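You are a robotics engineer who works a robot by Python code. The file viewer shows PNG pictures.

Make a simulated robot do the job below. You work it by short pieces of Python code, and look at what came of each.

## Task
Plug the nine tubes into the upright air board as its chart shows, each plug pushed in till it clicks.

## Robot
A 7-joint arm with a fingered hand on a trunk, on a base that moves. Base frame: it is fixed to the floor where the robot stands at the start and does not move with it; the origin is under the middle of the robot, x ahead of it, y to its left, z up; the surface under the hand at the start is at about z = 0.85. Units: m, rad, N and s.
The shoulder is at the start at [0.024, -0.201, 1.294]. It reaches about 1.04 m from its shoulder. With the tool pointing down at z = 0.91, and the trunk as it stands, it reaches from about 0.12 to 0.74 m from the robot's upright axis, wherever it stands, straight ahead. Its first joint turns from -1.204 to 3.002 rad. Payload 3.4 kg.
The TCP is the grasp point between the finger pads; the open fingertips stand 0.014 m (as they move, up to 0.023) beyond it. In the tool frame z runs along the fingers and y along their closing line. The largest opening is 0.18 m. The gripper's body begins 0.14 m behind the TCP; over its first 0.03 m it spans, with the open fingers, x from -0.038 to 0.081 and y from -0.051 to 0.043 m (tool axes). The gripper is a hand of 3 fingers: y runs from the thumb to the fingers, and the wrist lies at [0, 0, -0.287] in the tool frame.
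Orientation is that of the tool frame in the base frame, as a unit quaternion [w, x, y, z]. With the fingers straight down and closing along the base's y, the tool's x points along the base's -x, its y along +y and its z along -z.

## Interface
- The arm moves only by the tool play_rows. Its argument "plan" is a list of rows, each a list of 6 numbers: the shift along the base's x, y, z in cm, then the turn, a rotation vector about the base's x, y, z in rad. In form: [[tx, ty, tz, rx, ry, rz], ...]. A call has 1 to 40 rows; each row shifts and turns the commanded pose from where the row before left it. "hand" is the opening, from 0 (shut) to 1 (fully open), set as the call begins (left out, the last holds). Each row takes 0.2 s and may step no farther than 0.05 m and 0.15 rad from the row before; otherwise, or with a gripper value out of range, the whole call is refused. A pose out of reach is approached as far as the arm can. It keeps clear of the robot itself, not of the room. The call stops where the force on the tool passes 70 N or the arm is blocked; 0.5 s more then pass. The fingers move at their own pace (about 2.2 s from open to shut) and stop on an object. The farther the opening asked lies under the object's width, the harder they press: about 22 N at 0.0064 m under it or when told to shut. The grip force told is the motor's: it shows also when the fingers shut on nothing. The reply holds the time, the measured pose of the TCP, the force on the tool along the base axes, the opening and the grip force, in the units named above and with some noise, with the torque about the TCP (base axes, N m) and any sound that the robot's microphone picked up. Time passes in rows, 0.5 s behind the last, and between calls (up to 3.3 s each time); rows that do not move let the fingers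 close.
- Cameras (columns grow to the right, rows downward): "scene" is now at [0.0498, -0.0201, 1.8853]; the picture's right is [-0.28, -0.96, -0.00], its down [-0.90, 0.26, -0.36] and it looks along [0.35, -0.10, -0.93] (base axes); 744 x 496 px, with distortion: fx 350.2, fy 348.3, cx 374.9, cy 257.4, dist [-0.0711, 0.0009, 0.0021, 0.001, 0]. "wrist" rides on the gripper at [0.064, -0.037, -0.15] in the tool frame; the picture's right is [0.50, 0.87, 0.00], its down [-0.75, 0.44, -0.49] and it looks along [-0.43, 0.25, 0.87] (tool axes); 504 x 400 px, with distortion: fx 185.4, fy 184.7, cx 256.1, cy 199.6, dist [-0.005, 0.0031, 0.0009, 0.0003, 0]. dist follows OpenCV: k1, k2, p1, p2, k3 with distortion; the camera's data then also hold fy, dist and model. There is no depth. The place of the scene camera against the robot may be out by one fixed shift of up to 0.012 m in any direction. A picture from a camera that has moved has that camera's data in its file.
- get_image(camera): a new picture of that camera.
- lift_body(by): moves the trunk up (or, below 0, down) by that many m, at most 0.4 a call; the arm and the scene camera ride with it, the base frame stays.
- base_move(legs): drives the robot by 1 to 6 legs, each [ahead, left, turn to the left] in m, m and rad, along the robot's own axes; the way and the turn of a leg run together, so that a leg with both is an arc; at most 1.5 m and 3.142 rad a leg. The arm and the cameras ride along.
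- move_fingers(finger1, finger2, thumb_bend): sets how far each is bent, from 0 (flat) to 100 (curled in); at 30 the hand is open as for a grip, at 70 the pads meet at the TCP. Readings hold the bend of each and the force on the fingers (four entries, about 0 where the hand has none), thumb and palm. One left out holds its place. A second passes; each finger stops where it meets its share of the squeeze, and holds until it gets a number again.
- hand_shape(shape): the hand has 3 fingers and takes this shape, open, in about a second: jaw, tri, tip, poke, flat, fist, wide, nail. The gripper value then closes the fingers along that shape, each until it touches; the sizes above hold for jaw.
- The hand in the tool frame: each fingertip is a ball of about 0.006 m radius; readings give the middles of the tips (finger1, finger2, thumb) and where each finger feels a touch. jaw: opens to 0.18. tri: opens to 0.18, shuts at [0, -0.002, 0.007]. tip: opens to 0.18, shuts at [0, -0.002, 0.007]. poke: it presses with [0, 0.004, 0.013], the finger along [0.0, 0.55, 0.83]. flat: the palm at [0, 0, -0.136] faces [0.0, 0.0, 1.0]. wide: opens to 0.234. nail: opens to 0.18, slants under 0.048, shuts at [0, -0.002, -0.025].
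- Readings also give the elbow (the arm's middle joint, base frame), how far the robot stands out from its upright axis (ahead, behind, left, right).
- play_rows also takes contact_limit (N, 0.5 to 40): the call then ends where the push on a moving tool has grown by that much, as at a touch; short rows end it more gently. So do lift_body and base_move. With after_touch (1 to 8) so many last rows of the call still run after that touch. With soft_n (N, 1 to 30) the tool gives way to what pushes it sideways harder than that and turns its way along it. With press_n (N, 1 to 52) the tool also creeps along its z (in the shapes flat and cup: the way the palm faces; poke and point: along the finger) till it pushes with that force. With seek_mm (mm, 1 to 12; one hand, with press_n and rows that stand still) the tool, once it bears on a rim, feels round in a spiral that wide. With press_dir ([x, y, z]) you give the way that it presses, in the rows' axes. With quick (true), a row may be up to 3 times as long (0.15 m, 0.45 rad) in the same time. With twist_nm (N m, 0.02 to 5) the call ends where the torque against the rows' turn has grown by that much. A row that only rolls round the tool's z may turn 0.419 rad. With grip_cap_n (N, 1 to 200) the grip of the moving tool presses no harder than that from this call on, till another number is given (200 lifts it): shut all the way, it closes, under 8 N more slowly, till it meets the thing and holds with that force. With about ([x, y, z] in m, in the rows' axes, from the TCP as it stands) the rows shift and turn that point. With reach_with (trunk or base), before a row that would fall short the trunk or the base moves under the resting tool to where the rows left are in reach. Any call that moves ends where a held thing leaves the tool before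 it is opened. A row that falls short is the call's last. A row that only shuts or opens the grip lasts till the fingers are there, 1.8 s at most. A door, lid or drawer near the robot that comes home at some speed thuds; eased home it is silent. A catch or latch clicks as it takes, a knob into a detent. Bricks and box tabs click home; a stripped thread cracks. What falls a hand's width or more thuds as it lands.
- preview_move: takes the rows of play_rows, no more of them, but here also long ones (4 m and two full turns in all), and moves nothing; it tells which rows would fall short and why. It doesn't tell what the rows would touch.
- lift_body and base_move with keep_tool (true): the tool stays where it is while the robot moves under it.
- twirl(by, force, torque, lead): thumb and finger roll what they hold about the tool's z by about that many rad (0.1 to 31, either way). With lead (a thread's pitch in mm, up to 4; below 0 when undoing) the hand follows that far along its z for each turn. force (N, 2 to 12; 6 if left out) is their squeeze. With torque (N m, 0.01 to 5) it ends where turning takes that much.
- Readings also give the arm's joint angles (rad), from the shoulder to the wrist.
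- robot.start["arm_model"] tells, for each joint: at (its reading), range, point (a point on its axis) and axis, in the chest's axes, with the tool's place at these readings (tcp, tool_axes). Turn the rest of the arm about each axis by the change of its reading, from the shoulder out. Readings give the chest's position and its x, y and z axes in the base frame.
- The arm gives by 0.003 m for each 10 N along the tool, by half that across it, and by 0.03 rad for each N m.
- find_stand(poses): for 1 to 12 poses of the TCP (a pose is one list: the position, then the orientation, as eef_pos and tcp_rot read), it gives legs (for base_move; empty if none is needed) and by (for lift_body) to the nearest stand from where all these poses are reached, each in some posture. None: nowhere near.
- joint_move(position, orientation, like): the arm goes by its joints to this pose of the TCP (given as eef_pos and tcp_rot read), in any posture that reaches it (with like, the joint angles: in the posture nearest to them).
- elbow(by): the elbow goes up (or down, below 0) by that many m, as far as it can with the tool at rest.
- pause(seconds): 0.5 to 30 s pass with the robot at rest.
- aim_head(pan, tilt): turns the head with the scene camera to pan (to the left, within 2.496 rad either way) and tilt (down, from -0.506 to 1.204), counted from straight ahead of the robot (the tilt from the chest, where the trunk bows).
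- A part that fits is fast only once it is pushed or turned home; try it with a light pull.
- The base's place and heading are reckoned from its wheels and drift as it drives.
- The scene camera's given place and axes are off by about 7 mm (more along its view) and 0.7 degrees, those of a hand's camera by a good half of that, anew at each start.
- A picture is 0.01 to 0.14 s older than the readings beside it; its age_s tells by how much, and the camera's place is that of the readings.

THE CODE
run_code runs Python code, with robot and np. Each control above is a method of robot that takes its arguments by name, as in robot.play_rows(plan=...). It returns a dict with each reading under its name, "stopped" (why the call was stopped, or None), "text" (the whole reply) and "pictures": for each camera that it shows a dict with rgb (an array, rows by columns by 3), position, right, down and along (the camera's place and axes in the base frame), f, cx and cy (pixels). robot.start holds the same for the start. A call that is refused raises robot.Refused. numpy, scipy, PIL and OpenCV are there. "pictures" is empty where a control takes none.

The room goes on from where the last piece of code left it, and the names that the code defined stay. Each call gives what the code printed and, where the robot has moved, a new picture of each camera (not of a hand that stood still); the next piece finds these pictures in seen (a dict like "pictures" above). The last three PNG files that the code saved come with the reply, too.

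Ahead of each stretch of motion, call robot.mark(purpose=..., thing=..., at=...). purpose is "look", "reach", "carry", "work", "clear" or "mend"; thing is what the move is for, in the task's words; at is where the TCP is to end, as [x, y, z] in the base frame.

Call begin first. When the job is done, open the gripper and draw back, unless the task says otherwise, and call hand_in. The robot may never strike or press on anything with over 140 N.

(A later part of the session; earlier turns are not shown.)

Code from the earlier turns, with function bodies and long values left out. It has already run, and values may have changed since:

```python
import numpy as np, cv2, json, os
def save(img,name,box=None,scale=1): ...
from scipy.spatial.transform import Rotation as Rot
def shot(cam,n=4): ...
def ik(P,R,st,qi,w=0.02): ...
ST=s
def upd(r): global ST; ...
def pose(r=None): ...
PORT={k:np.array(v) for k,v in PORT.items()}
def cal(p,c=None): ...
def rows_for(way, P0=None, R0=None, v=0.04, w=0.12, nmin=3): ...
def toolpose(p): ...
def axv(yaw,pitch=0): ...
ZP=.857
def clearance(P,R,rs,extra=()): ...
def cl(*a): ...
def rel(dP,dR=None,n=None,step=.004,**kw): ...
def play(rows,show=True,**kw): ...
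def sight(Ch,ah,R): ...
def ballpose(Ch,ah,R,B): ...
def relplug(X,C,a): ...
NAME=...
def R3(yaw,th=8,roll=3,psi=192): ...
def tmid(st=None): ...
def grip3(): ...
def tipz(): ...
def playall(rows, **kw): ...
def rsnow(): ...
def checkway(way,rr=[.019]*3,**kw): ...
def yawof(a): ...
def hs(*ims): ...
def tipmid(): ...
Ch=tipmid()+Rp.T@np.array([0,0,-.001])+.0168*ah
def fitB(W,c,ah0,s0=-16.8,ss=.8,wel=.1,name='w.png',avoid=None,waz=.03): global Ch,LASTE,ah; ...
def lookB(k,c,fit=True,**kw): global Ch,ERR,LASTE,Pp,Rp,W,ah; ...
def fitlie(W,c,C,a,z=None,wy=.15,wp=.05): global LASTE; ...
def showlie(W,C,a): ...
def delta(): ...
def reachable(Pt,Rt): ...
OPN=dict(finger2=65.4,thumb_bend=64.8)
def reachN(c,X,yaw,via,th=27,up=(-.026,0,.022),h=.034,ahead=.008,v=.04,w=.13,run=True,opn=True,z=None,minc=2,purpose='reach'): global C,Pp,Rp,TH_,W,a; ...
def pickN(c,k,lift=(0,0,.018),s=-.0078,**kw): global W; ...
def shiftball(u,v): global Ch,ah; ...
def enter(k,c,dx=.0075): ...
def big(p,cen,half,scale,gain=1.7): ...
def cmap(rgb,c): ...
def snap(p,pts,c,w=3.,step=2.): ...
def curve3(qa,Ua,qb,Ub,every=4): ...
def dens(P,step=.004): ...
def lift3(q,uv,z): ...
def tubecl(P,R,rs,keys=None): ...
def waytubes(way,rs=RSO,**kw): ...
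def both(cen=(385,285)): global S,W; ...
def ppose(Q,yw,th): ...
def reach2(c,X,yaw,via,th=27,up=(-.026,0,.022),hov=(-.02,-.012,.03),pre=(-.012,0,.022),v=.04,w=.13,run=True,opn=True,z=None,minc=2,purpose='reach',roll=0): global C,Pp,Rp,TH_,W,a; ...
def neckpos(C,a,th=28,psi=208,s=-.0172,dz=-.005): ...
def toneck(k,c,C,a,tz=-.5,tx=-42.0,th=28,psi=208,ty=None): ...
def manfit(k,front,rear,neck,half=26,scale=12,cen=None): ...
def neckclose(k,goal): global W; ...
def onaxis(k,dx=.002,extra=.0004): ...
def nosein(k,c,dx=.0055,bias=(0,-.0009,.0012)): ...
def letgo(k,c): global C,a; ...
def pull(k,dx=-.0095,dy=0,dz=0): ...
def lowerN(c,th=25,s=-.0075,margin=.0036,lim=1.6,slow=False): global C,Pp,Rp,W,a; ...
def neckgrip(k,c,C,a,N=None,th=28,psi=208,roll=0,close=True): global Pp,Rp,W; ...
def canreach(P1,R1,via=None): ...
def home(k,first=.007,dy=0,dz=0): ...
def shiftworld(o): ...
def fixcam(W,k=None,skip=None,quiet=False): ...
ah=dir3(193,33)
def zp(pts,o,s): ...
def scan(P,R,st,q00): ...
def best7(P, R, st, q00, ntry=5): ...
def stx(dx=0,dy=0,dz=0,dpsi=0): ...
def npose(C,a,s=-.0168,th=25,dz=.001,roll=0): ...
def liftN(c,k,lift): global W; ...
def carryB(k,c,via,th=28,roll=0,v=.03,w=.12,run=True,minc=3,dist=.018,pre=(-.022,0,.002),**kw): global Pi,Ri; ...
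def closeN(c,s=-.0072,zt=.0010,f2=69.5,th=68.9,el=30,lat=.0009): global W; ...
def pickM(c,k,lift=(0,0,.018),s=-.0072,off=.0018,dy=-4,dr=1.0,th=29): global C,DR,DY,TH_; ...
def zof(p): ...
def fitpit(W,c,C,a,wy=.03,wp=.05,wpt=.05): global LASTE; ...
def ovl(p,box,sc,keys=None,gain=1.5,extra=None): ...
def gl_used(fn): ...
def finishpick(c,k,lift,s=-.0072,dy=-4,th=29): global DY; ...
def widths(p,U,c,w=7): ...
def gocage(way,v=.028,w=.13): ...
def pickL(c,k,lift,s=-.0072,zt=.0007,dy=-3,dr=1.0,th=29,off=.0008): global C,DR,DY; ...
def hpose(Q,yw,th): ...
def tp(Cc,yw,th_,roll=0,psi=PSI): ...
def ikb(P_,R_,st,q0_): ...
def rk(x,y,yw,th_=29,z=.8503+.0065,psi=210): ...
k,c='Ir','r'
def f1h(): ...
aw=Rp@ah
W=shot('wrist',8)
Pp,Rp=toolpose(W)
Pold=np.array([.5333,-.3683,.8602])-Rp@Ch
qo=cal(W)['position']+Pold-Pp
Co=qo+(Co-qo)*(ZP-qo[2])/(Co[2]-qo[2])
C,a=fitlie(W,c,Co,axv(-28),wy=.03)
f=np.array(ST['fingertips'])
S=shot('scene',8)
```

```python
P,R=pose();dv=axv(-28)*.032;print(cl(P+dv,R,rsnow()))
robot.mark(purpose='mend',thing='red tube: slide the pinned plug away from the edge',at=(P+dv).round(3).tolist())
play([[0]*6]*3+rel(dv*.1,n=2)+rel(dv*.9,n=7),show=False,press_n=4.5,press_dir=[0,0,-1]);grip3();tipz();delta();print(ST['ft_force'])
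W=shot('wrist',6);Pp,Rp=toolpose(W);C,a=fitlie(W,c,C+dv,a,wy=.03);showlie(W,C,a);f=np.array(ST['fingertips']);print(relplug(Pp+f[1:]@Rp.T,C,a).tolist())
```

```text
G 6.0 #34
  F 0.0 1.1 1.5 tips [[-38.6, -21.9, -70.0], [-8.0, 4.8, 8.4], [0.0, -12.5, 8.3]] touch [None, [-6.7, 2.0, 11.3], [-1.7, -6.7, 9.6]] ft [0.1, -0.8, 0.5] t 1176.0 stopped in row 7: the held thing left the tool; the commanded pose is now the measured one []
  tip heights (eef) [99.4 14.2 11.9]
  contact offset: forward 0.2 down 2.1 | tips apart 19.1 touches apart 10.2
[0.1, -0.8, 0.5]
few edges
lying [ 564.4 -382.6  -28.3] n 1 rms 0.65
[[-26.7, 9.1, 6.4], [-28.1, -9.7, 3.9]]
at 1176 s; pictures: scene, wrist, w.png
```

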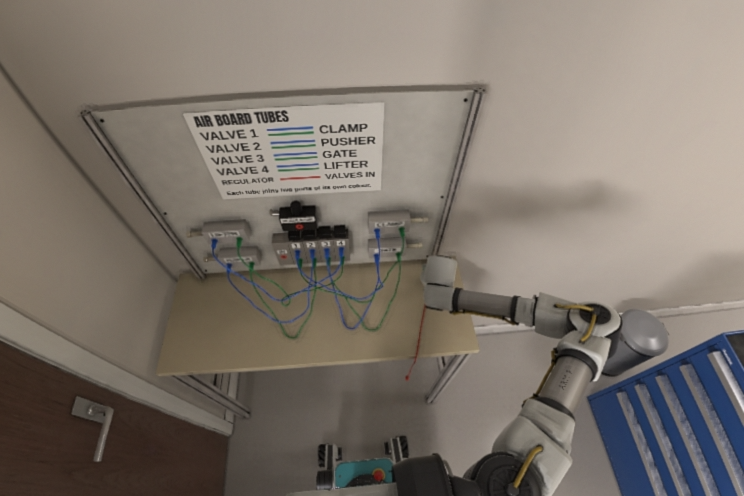

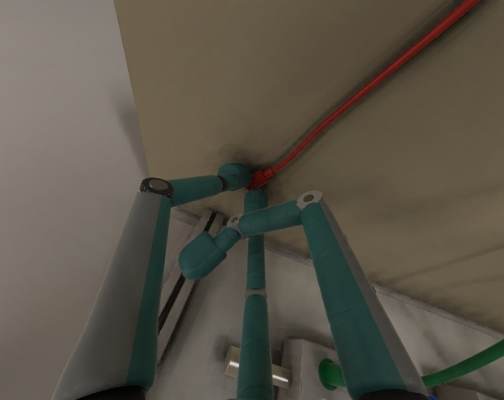

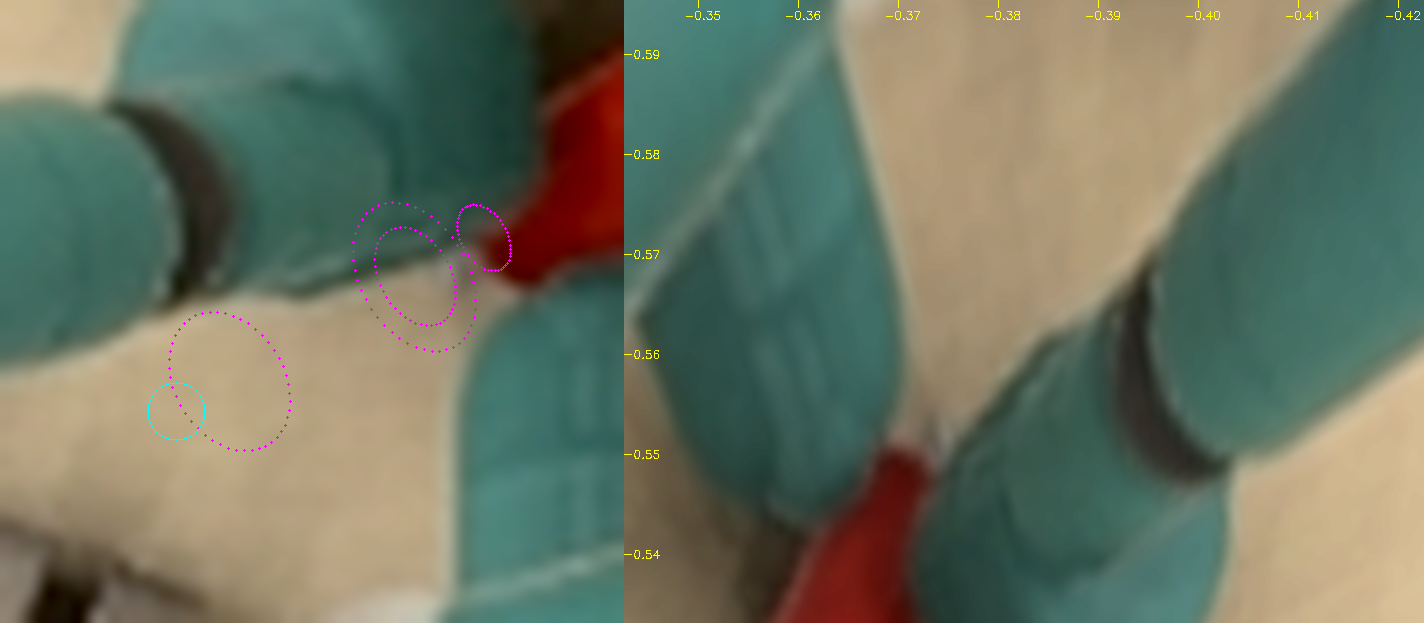

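```python
C,a=fitlie(W,c,np.array([.536,-.3676,ZP]),a,wy=.03);showlie(W,C,a);print(relplug(Pp+f[1:]@Rp.T,C,a).tolist());print(ST['text'])
```

```text
lying [ 533.3 -365.7  -25.7] n 63 rms 0.39
[[9.1, 8.6, 6.4], [6.7, -10.2, 3.9]]
t: 1176.0
eef_pos: [0.533, -0.3647, 0.8692]
tcp_rot: [0.204, 0.08, 0.975, -0.039]
ft_force: [0.1, -0.8, 0.5]
moment: [-0.01, -0.02, -0.01]
finger_gap: 0.0722
grip_force: 1.8
shape: fingers
bend: [100.0, 68.0, 68.0]
finger forces: [0.0, 1.1, 0.0, 0.0, 1.5, 0.0]
fingertips: [[-0.0386, -0.0219, -0.07], [-0.008, 0.0048, 0.0084], [0.0, -0.0125, 0.0083]]
touch: [-, [-0.0067, 0.002, 0.0113], [-0.0017, -0.0067, 0.0096]]
joint angles: [1.468, 0.918, -1.934, 1.925, 0.869, -1.117, -0.143]
elbow: [0.1787, -0.5809, 1.2521]
joints allow a turn about the tool's z of: [4.712, -3.142]
trunk travel left (down, up): [-0.399, 0.143]
robot x, y, heading: [-0.1062, -0.0961, 0.002]
stands out: [0.669, 0.284, 0.268, 0.574]
chest position: [-0.0952, -0.0988, 1.2925]
chest axes: [[0.9998, 0.0026, -0.0177], [-0.0026, 1.0, 0.0046], [0.0177, -0.0046, 0.9998]]
head pan, tilt: [-0.099, 0.979]
stopped in row 7: the held thing left the tool; the commanded pose is now the measured one
at 1176 s; pictures: w.png
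```

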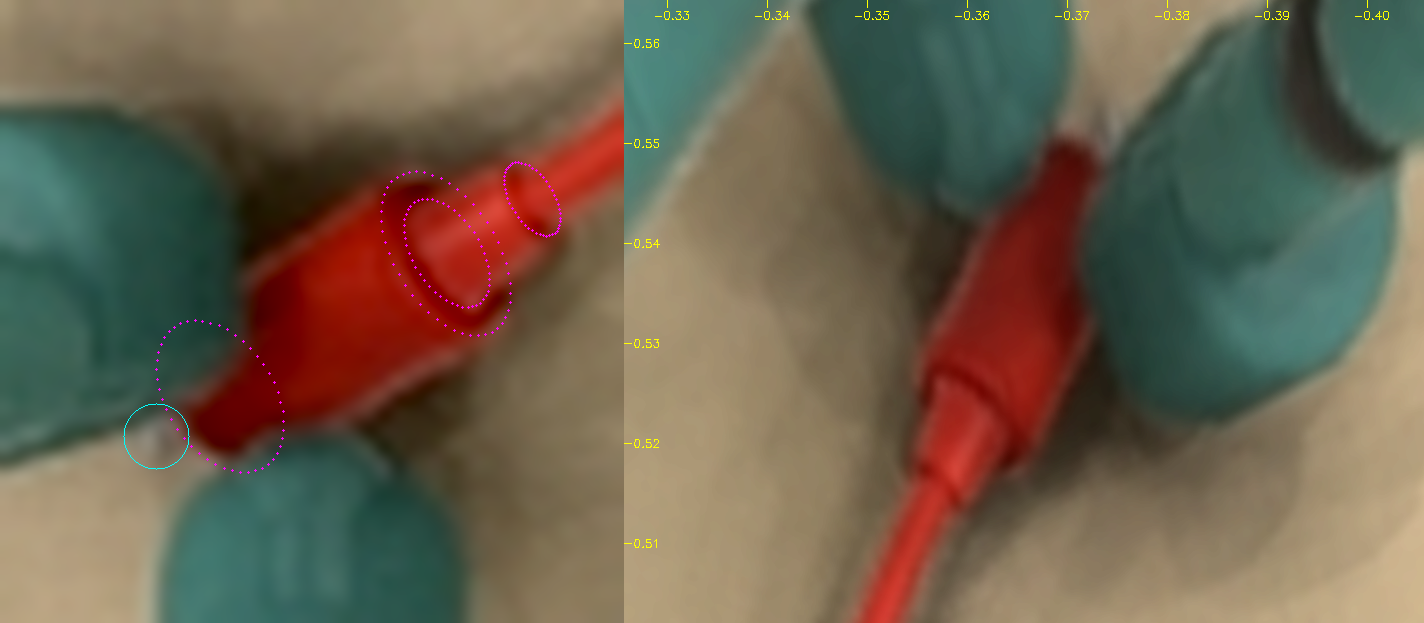

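```python
robot.mark(purpose='mend',thing='red tube plug: grip anew',at=[.52,-.36,.865])
upd(robot.move_fingers(**OPN));grip3()
W=shot('wrist',6);Pp,Rp=toolpose(W);C,a=fitlie(W,c,C,a,wy=.03);showlie(W,C,a);f=np.array(ST['fingertips']);print(relplug(Pp+f[1:]@Rp.T,C,a).tolist())
```

```text
F 0.1 0.1 0.0 tips [[-38.6, -21.9, -70.0], [-16.6, 8.4, 6.9], [0.1, -19.9, 6.8]] touch [None, None, None] ft [0.31, -0.24, 0.23] t 1177.0  []
lying [ 531.9 -366.2  -26. ] n 99 rms 0.40
[[15.4, 15.9, 10.2], [8.7, -15.8, 4.8]]
at 1177 s; pictures: scene, wrist, w.png
```

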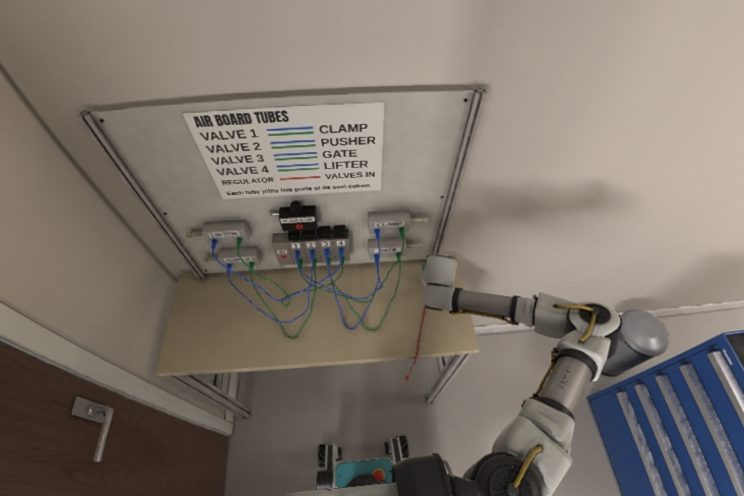

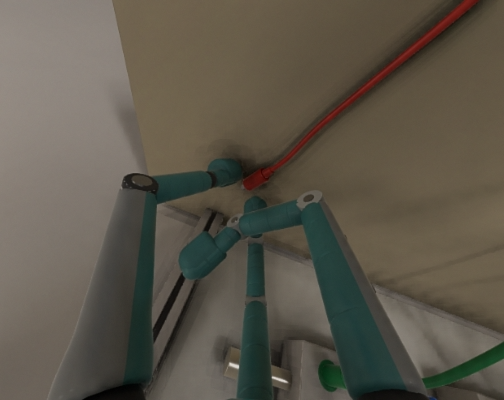

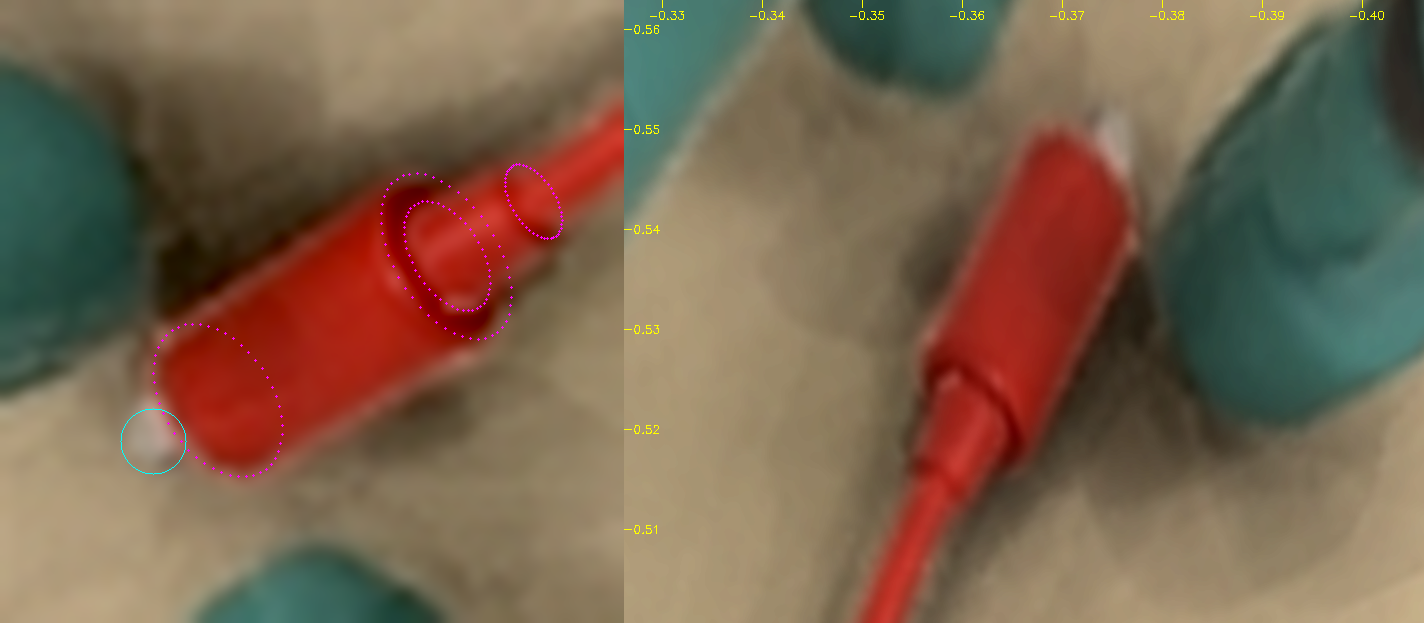

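```python
robot.mark(purpose='reach',thing='red tube plug',at=[.52,-.36,.862])
ok=pickL(c,k,lift=(0,0,.016),zt=.0003);print(ok)
```

```text
move [-14.3   6.3  -2.9] [-9.6 -1.6  5. ] tGg 33.5 #38
  F 0.0 0.0 2.4 tips [[-38.6, -21.9, -70.0], [-16.6, 8.4, 6.9], [0.1, -19.9, 6.8]] touch [None, None, [4.6, -20.7, 15.0]] ft [-0.6, -0.8, 2.6] t 1180.7 stopped in row 9: the force on the tool changed by as much as was asked; the commanded pose now lies on the row's line, as far along as the tool got []
  tip heights (eef) [92.5  9.4  7.9]
  touch z corr 0.3
lying [ 533.8 -367.5  -26.7] n 83 rms 0.31
  tips rel plug [[-2.3, 16.5, 2.4], [-5.4, -16.1, 0.9]] closed mid [-6.7, 0.8, -1.3]
  shift [-0.4  0.3  2.2]
  F 0.0 8.1 7.7 tips [[-38.6, -21.9, -70.0], [-8.5, 6.4, 9.5], [-0.6, -12.3, 9.0]] touch [None, [-7.0, 2.5, 9.6], [-0.2, -8.9, 9.0]] ft [0.03, -0.36, 1.77] t 1182.7  []
  tip heights (eef) [95.8  7.3  8. ]
[100.0, 68.0, 68.0]
inhand az 202.6 el 31.1 pinch at [-6.7  0.3  0.2] ball [-24.3 -12.2  23.1] n 39 rms 0.28
  contact offset: forward -0.6 down 0.4 | tips apart 20.3 touches apart 13.3
  F 0.1 7.3 7.6 tips [[-38.6, -21.9, -70.0], [-8.5, 6.4, 9.5], [-0.6, -12.3, 9.0]] touch [None, [-6.4, 3.0, 10.8], [-1.1, -8.7, 8.5]] ft [-0.1, 0.7, 0.5] t 1183.9  []
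inhand az 200.8 el 32.9 pinch at [-6.8  1.   0.2] ball [-24.1 -11.7  24.3] n 36 rms 0.35
  contact offset: forward -0.4 down 0.8 | tips apart 20.3 touches apart 13.0
True
at 1184 s; pictures: scene, wrist, w.png
```

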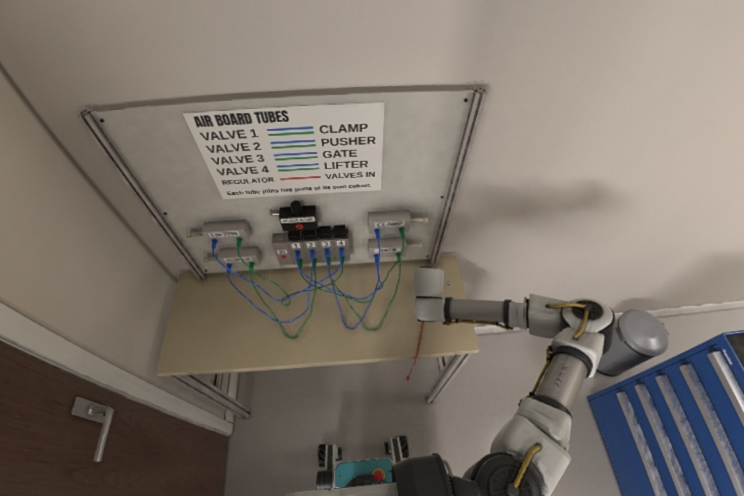

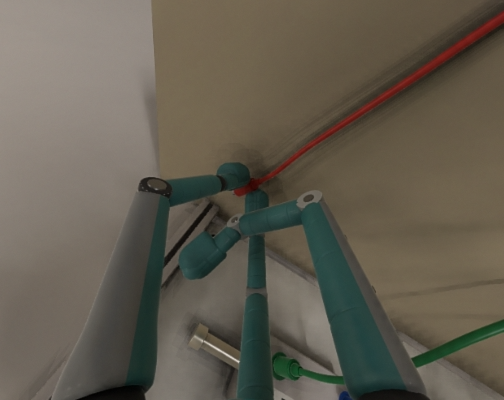

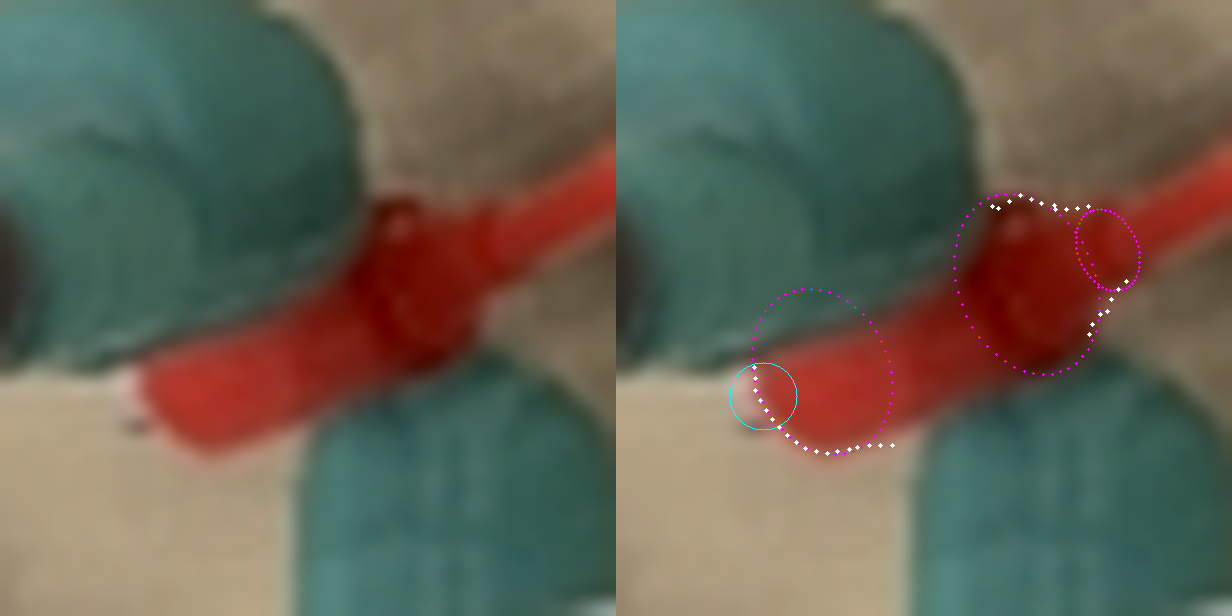

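```python
psi_=yawof(ah)%360;Ri=R3(0,29.5,-8,psi_);sv=sight(Ch,ah,Ri);Pi=ballpose(Ch,ah,Ri,PORT[k]-.012*sv+[-.004,-.002,-.002])
way=[(np.array([.485,-.335,.915]),R3(-12,37,0,psi_)),(np.array([.445,-.245,.985]),R3(8,43,0,psi_)),(np.array([.44,-.09,1.02]),R3(20,44,0,psi_)),(np.array([.46,.06,1.05]),R3(20,41,-3,psi_)),(np.array([.505,.112,1.05]),R3(8,34,-6,psi_)),(Pi+[-.012,.003,.014],R3(1,30.5,-8,psi_)),(Pi,Ri)]
ok=checkway(way,rsnow(),v=.028,w=.12);waytubes(way,rsnow(),v=.028,w=.12)
print('at hole',cl(ballpose(Ch,ah,Ri,PORT[k]),Ri,rsnow()),'7 in',cl(ballpose(Ch,ah,Ri,PORT[k]+[.007,0,0]),Ri,rsnow()),sv,Pi)
ROWS=rows_for(way,v=.028,w=.12);print(len(ROWS))
```

```text
way: 24 rows, least clearance t1b 10.1 #47 at row 23 | every row is in reach
  tubes {'LGl': (19.2, 34, 22), 'RB': (16.8, 47, 23)}
at hole t1b 11.3 #48 7 in valves 10.8 #21 [ 0.7618  0.1786 -0.6227] [0.5421 0.1061 1.0121]
24
at 1184 s; pictures: scene, wrist
```

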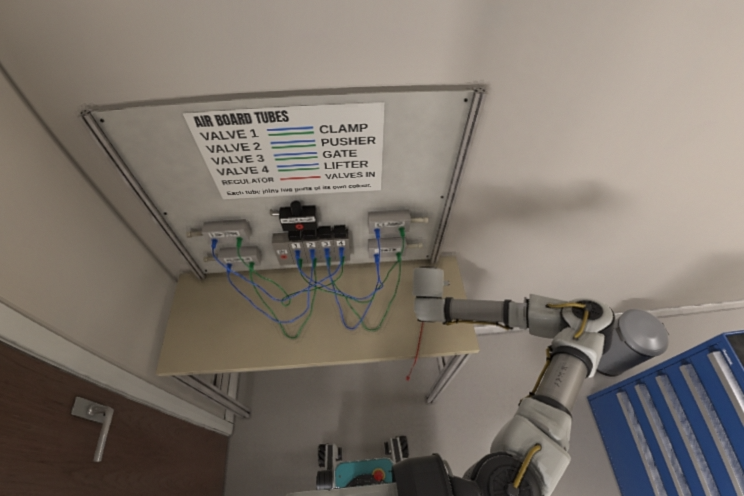

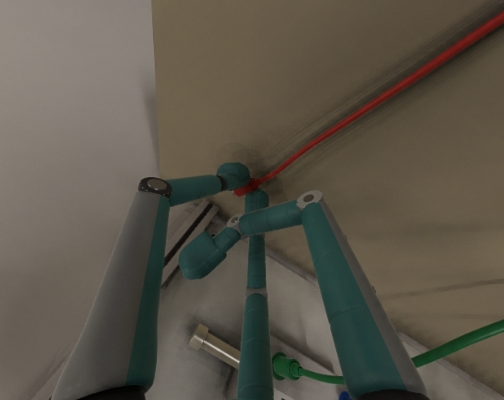

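```python
robot.mark(purpose='carry',thing='plug to port '+NAME[k],at=Pi.round(3).tolist())
playall(ROWS);grip3();print(ST['joint angles'])
if tmid() is not None: lookB(k,c,s0=-6.5,ss=.4,wel=.08,waz=.05);delta()
```

```text
F 0.1 6.7 7.1 tips [[-38.6, -21.9, -70.0], [-8.6, 4.4, 8.3], [-0.6, -12.3, 9.0]] touch [None, [-5.9, 2.3, 9.5], [-0.9, -8.6, 10.1]] ft [-1.1, -1.0, -0.1] t 1189.2  []
[1.621, -0.134, -1.785, 1.422, 1.115, -1.501, -0.349]
portfit n 26 r 9.28 rms 0.23
fixcam ['Pg', '1g', '2g', '3g', '4b', 'Ir'] [-0.93  0.71  1.47  0.02 -0.06 -0.  ] res px 0.26
inhand az 199.1 el 30.7 pinch at [-6.2  1.   0.2] ball [-24.  -11.4  23.2] n 19 rms 0.20
ball-port [-14.1  -3.8   8.8] plug yaw 1.3 pitch -1.1
  contact offset: forward -0.6 down 1.7 | tips apart 18.5 touches apart 12.0
at 1190 s; pictures: scene, wrist, w.png
```

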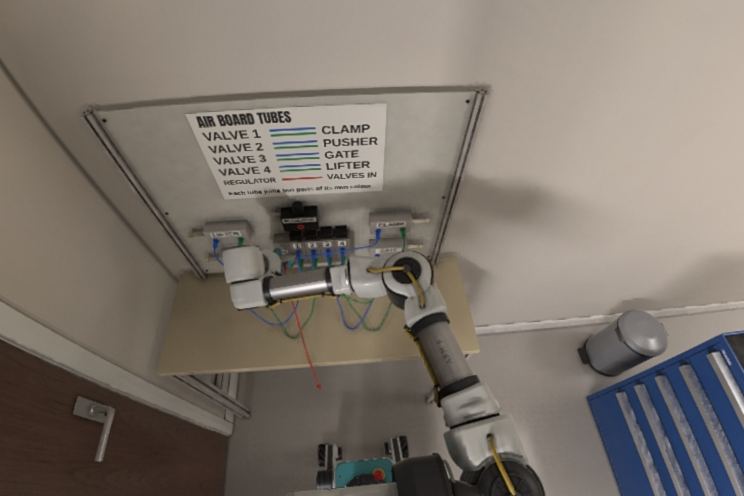

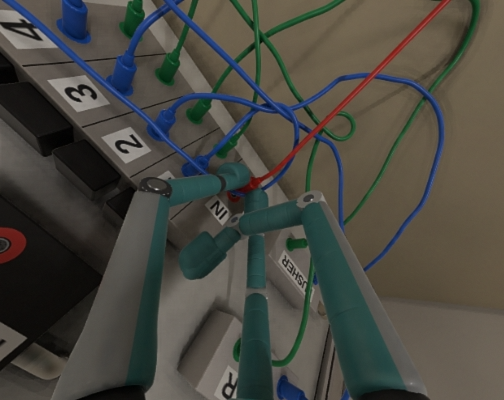

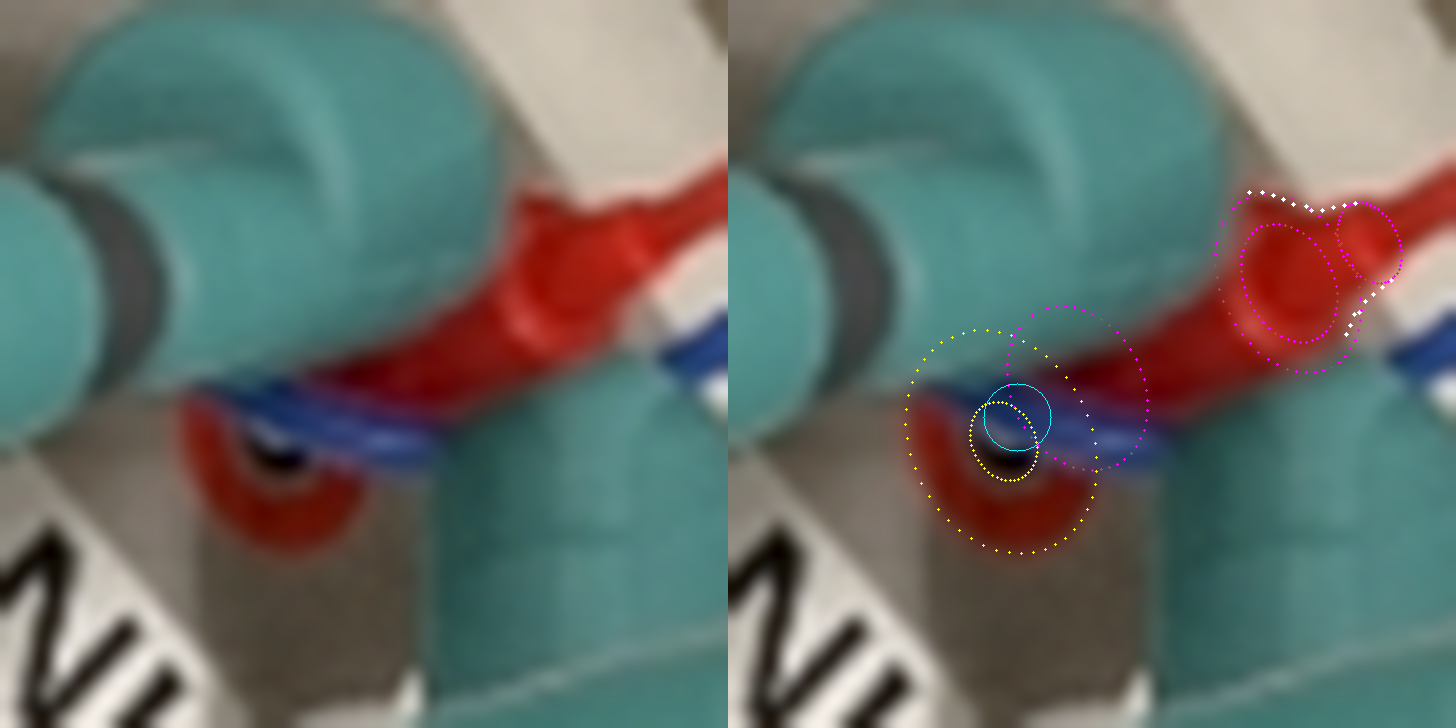

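```python
save(cv2.resize(np.clip(W['rgb'][0:260,0:380]*1.7,0,255).astype(np.uint8),None,fx=4,fy=4,interpolation=cv2.INTER_CUBIC),'w.png')
save(cv2.resize(np.clip(seen['scene']['rgb'][195:350,200:440]*1.4,0,255).astype(np.uint8),None,fx=6,fy=6,interpolation=cv2.INTER_CUBIC),'s.png')
```

```text
at 1190 s; pictures: w.png, s.png
```

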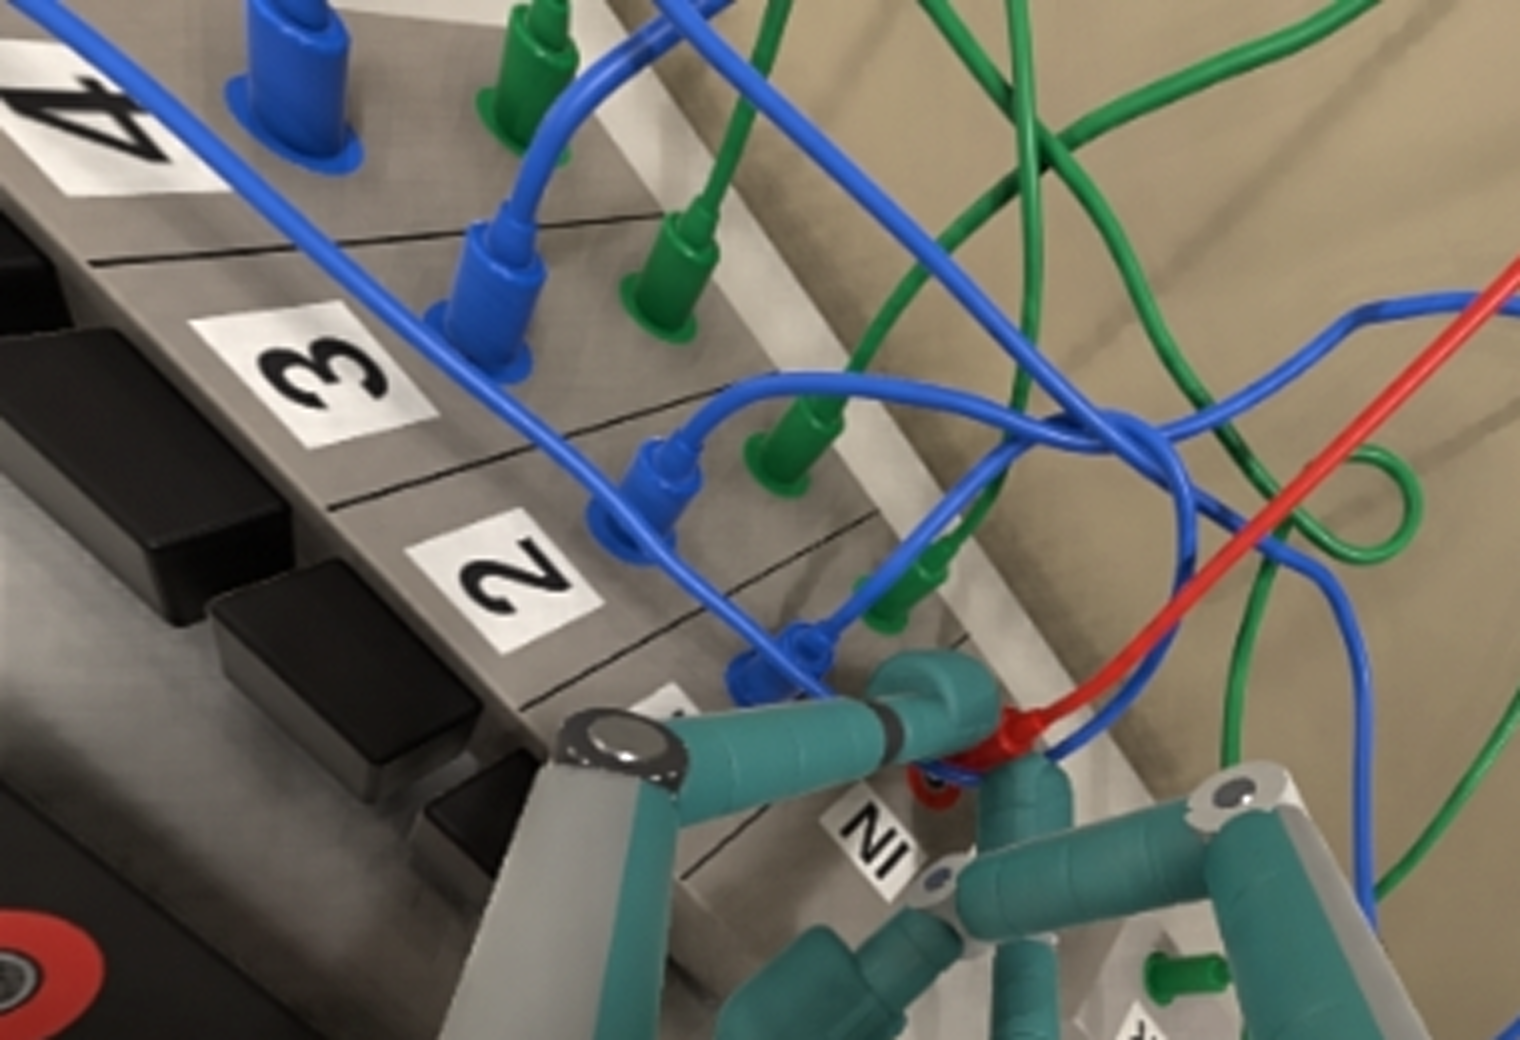

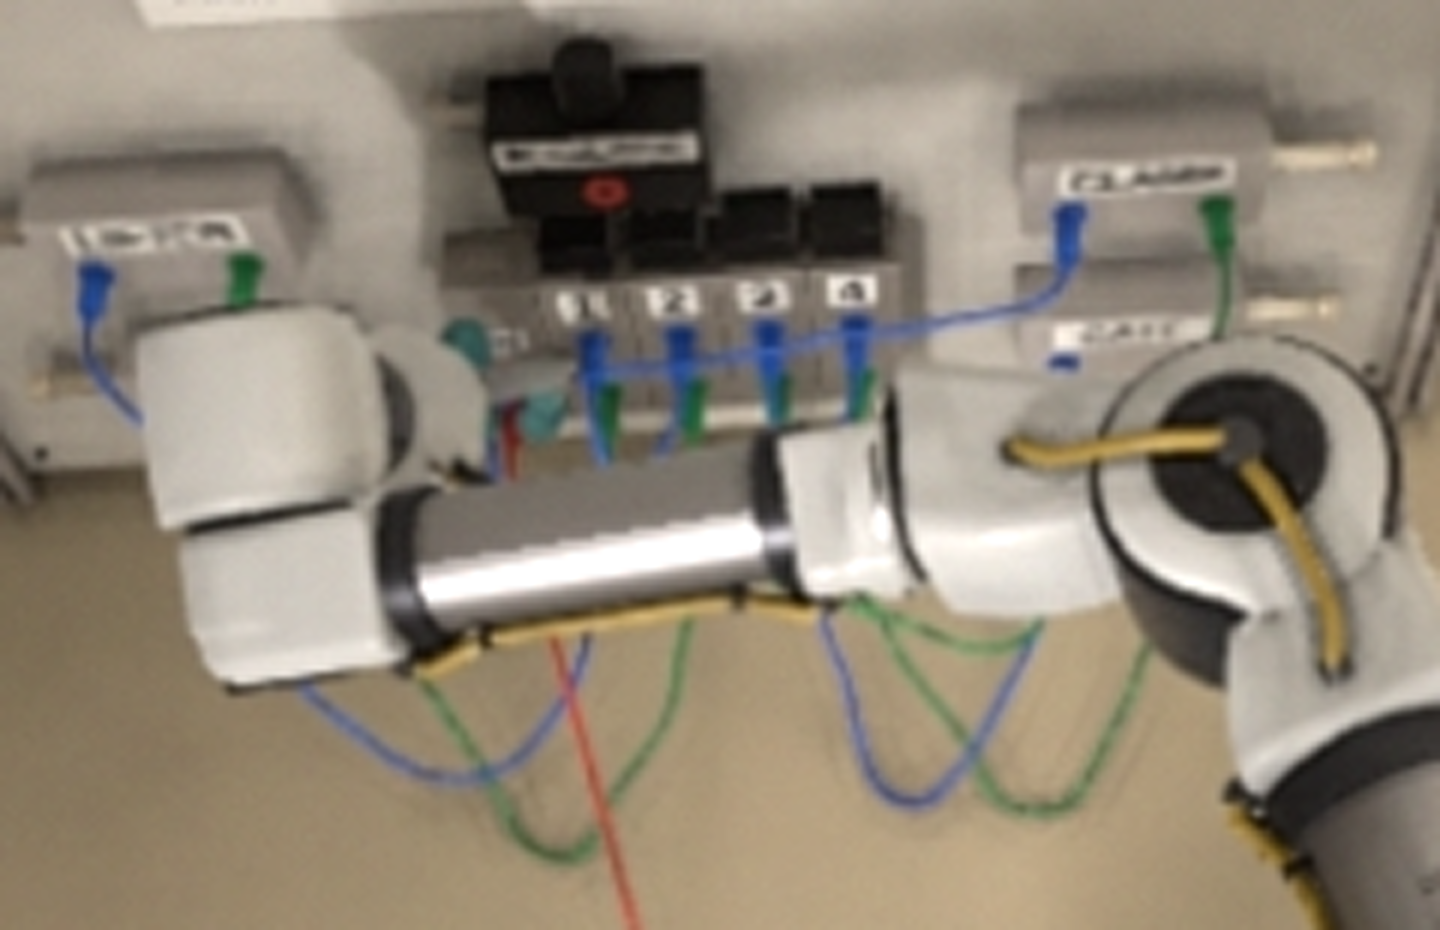

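```python
way=[(np.array([.515,.095,1.03]),R3(-15,30,-5,psi_)),(np.array([.48,.075,1.048]),R3(-38,30,-2,psi_)),(np.array([.45,.065,1.06]),R3(-52,29,0,psi_))]
rows=rows_for(way,v=.02,w=.135);P_,R_=pose();qq=np.array(ST['joint angles']);me=0;mc=99
for r_ in np.array(rows):
    P_=P_+r_[:3]/100;R_=Rot.from_rotvec(r_[3:]).as_matrix()@R_;mc=min(mc,clearance(P_,R_,rsnow())[0][1][0]);qq,e_=ik(P_,R_,ST,qq);me=max(me,e_)
print(len(rows),mc,me,qq.round(2))
if mc>3 and me<.05:
    robot.mark(purpose='mend',thing='free the blue tube from the red plug',at=[.45,.065,1.06])
    play(rows,show=False);grip3();delta()
    W=shot('wrist',1);save(cv2.resize(np.clip(W['rgb'][0:300,0:420]*1.7,0,255).astype(np.uint8),None,fx=3.4,fy=3.4,interpolation=cv2.INTER_CUBIC),'w.png')
```

```text
9 7.0 2.9587108583301377e-05 [ 1.62 -0.2  -1.61  1.44  1.31 -1.94  0.56]
  F 0.1 6.7 6.2 tips [[-38.6, -21.9, -70.0], [-7.2, 4.6, 7.9], [-0.6, -12.3, 9.0]] touch [None, [-6.1, 1.8, 8.9], [-0.8, -9.4, 10.2]] ft [-0.8, -0.2, -0.3] t 1192.3  []
  contact offset: forward 0.2 down 1.2 | tips apart 18.2 touches apart 12.5
at 1193 s; pictures: scene, wrist, w.png
```

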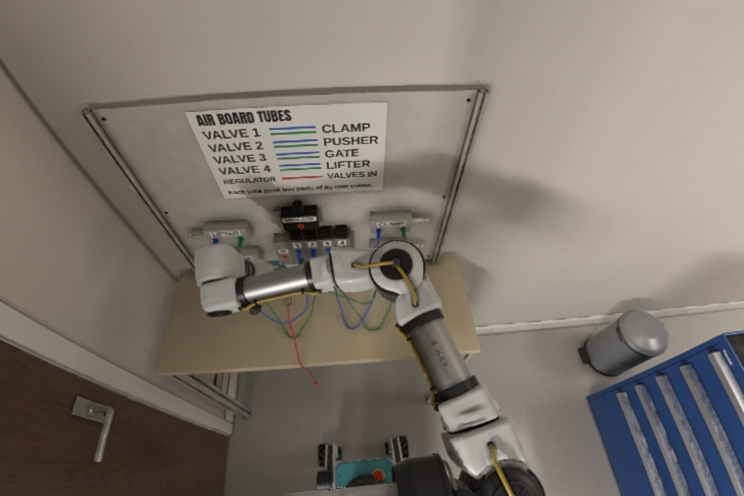

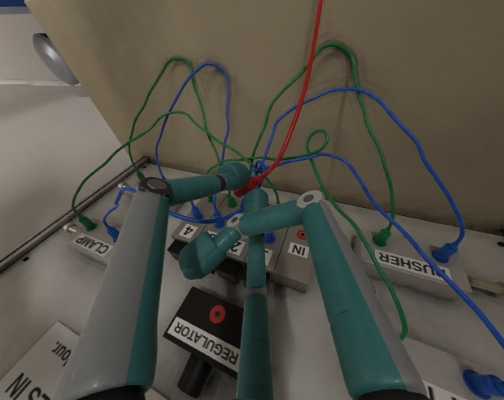

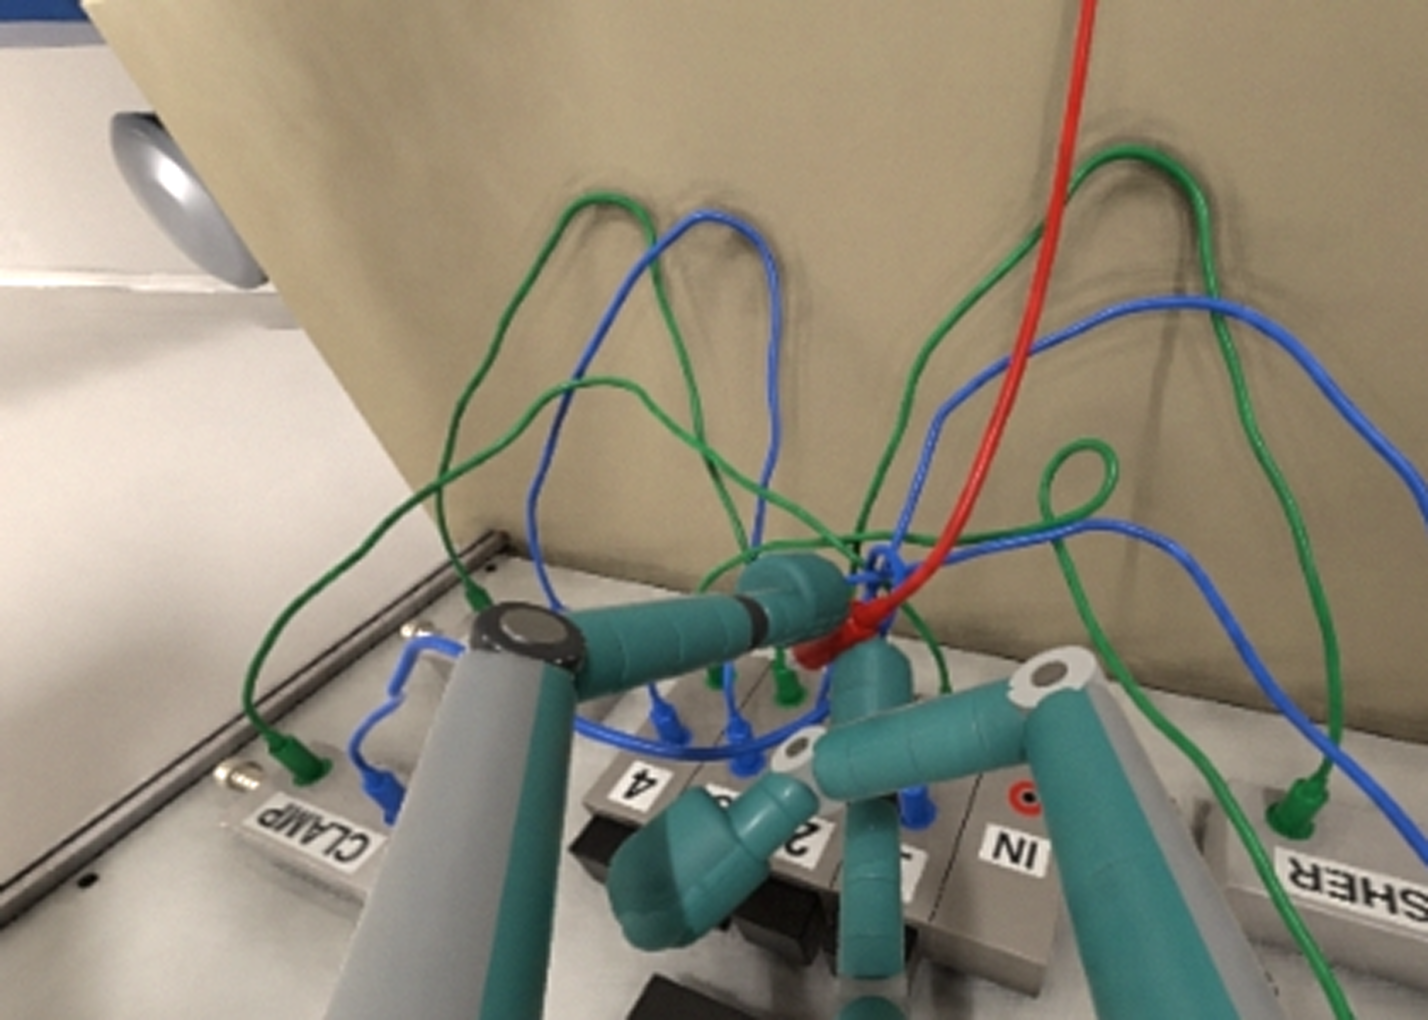

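```python
W=shot('wrist',4);S=shot('scene',4)
save(hs(cv2.resize(np.clip(W['rgb'][135:255,190:310]*1.9,0,255).astype(np.uint8),None,fx=7,fy=7,interpolation=cv2.INTER_CUBIC),cv2.resize(np.clip(S['rgb'][215:335,255:345]*1.4,0,255).astype(np.uint8),None,fx=7,fy=7,interpolation=cv2.INTER_CUBIC)),'s.png')
fitB(W,c,ah,s0=-6,ss=.35,wel=.08)
```

```text
inhand az 183.2 el 27.5 pinch at [-13.8  -0.1  -0.2] ball [-33.3  -5.4  24.9] n 20 rms 0.54
at 1197 s; pictures: s.png, w.png
```

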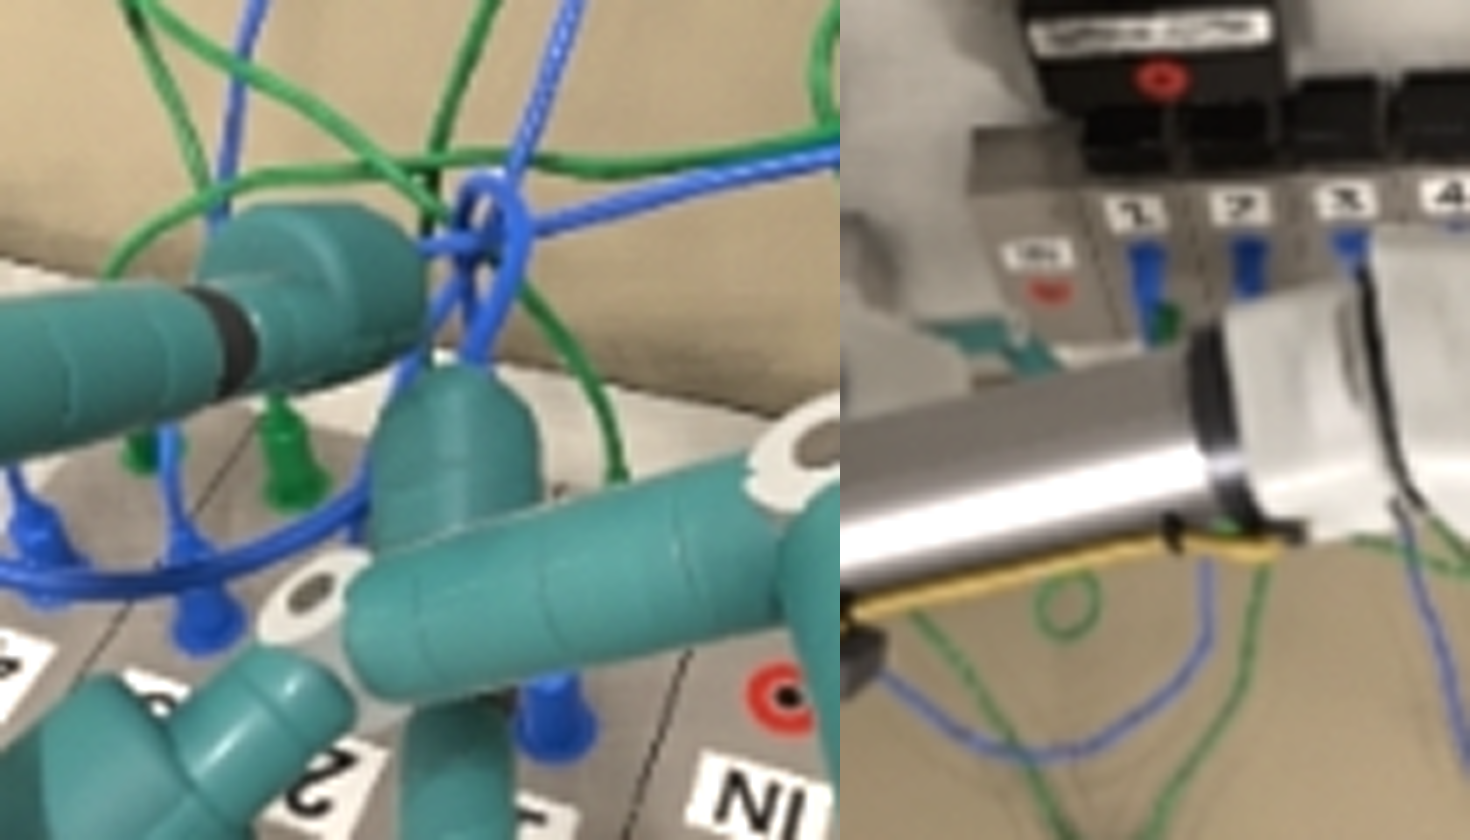

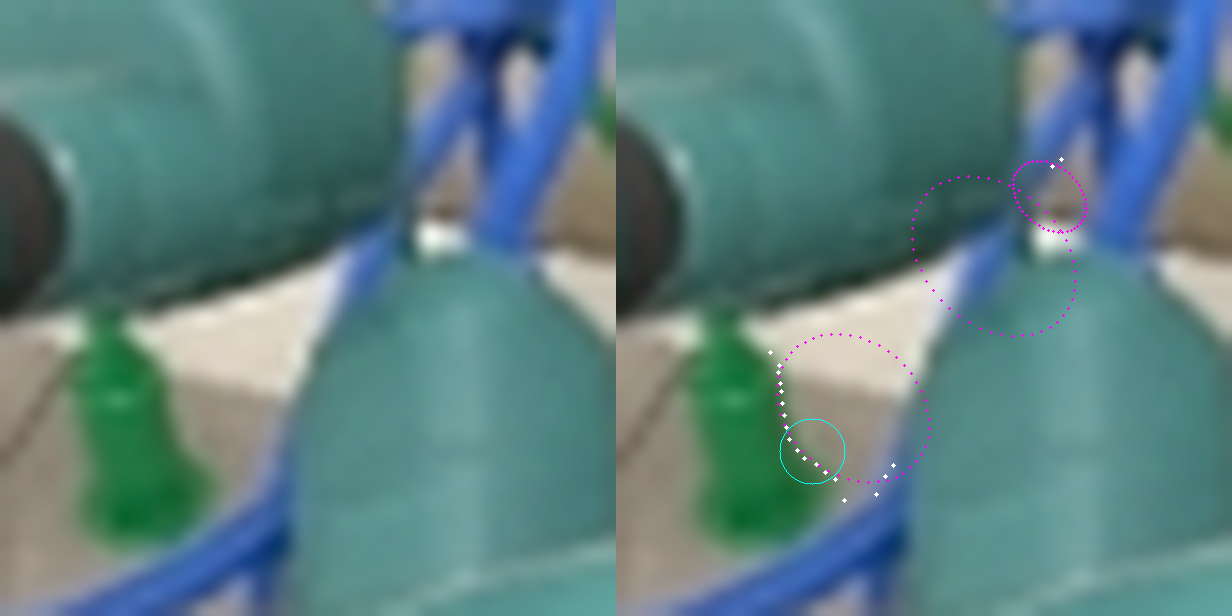

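```python
W=shot('wrist',4);S=shot('scene',6)
save(cv2.resize(np.clip(S['rgb'][230:496,150:520]*1.5,0,255).astype(np.uint8),None,fx=4,fy=4,interpolation=cv2.INTER_CUBIC),'s.png')
save(cv2.resize(np.clip(W['rgb']*1.7,0,255).astype(np.uint8),None,fx=2.5,fy=2.5,interpolation=cv2.INTER_CUBIC),'w.png')
```

```text
at 1197 s; pictures: s.png, w.png
```

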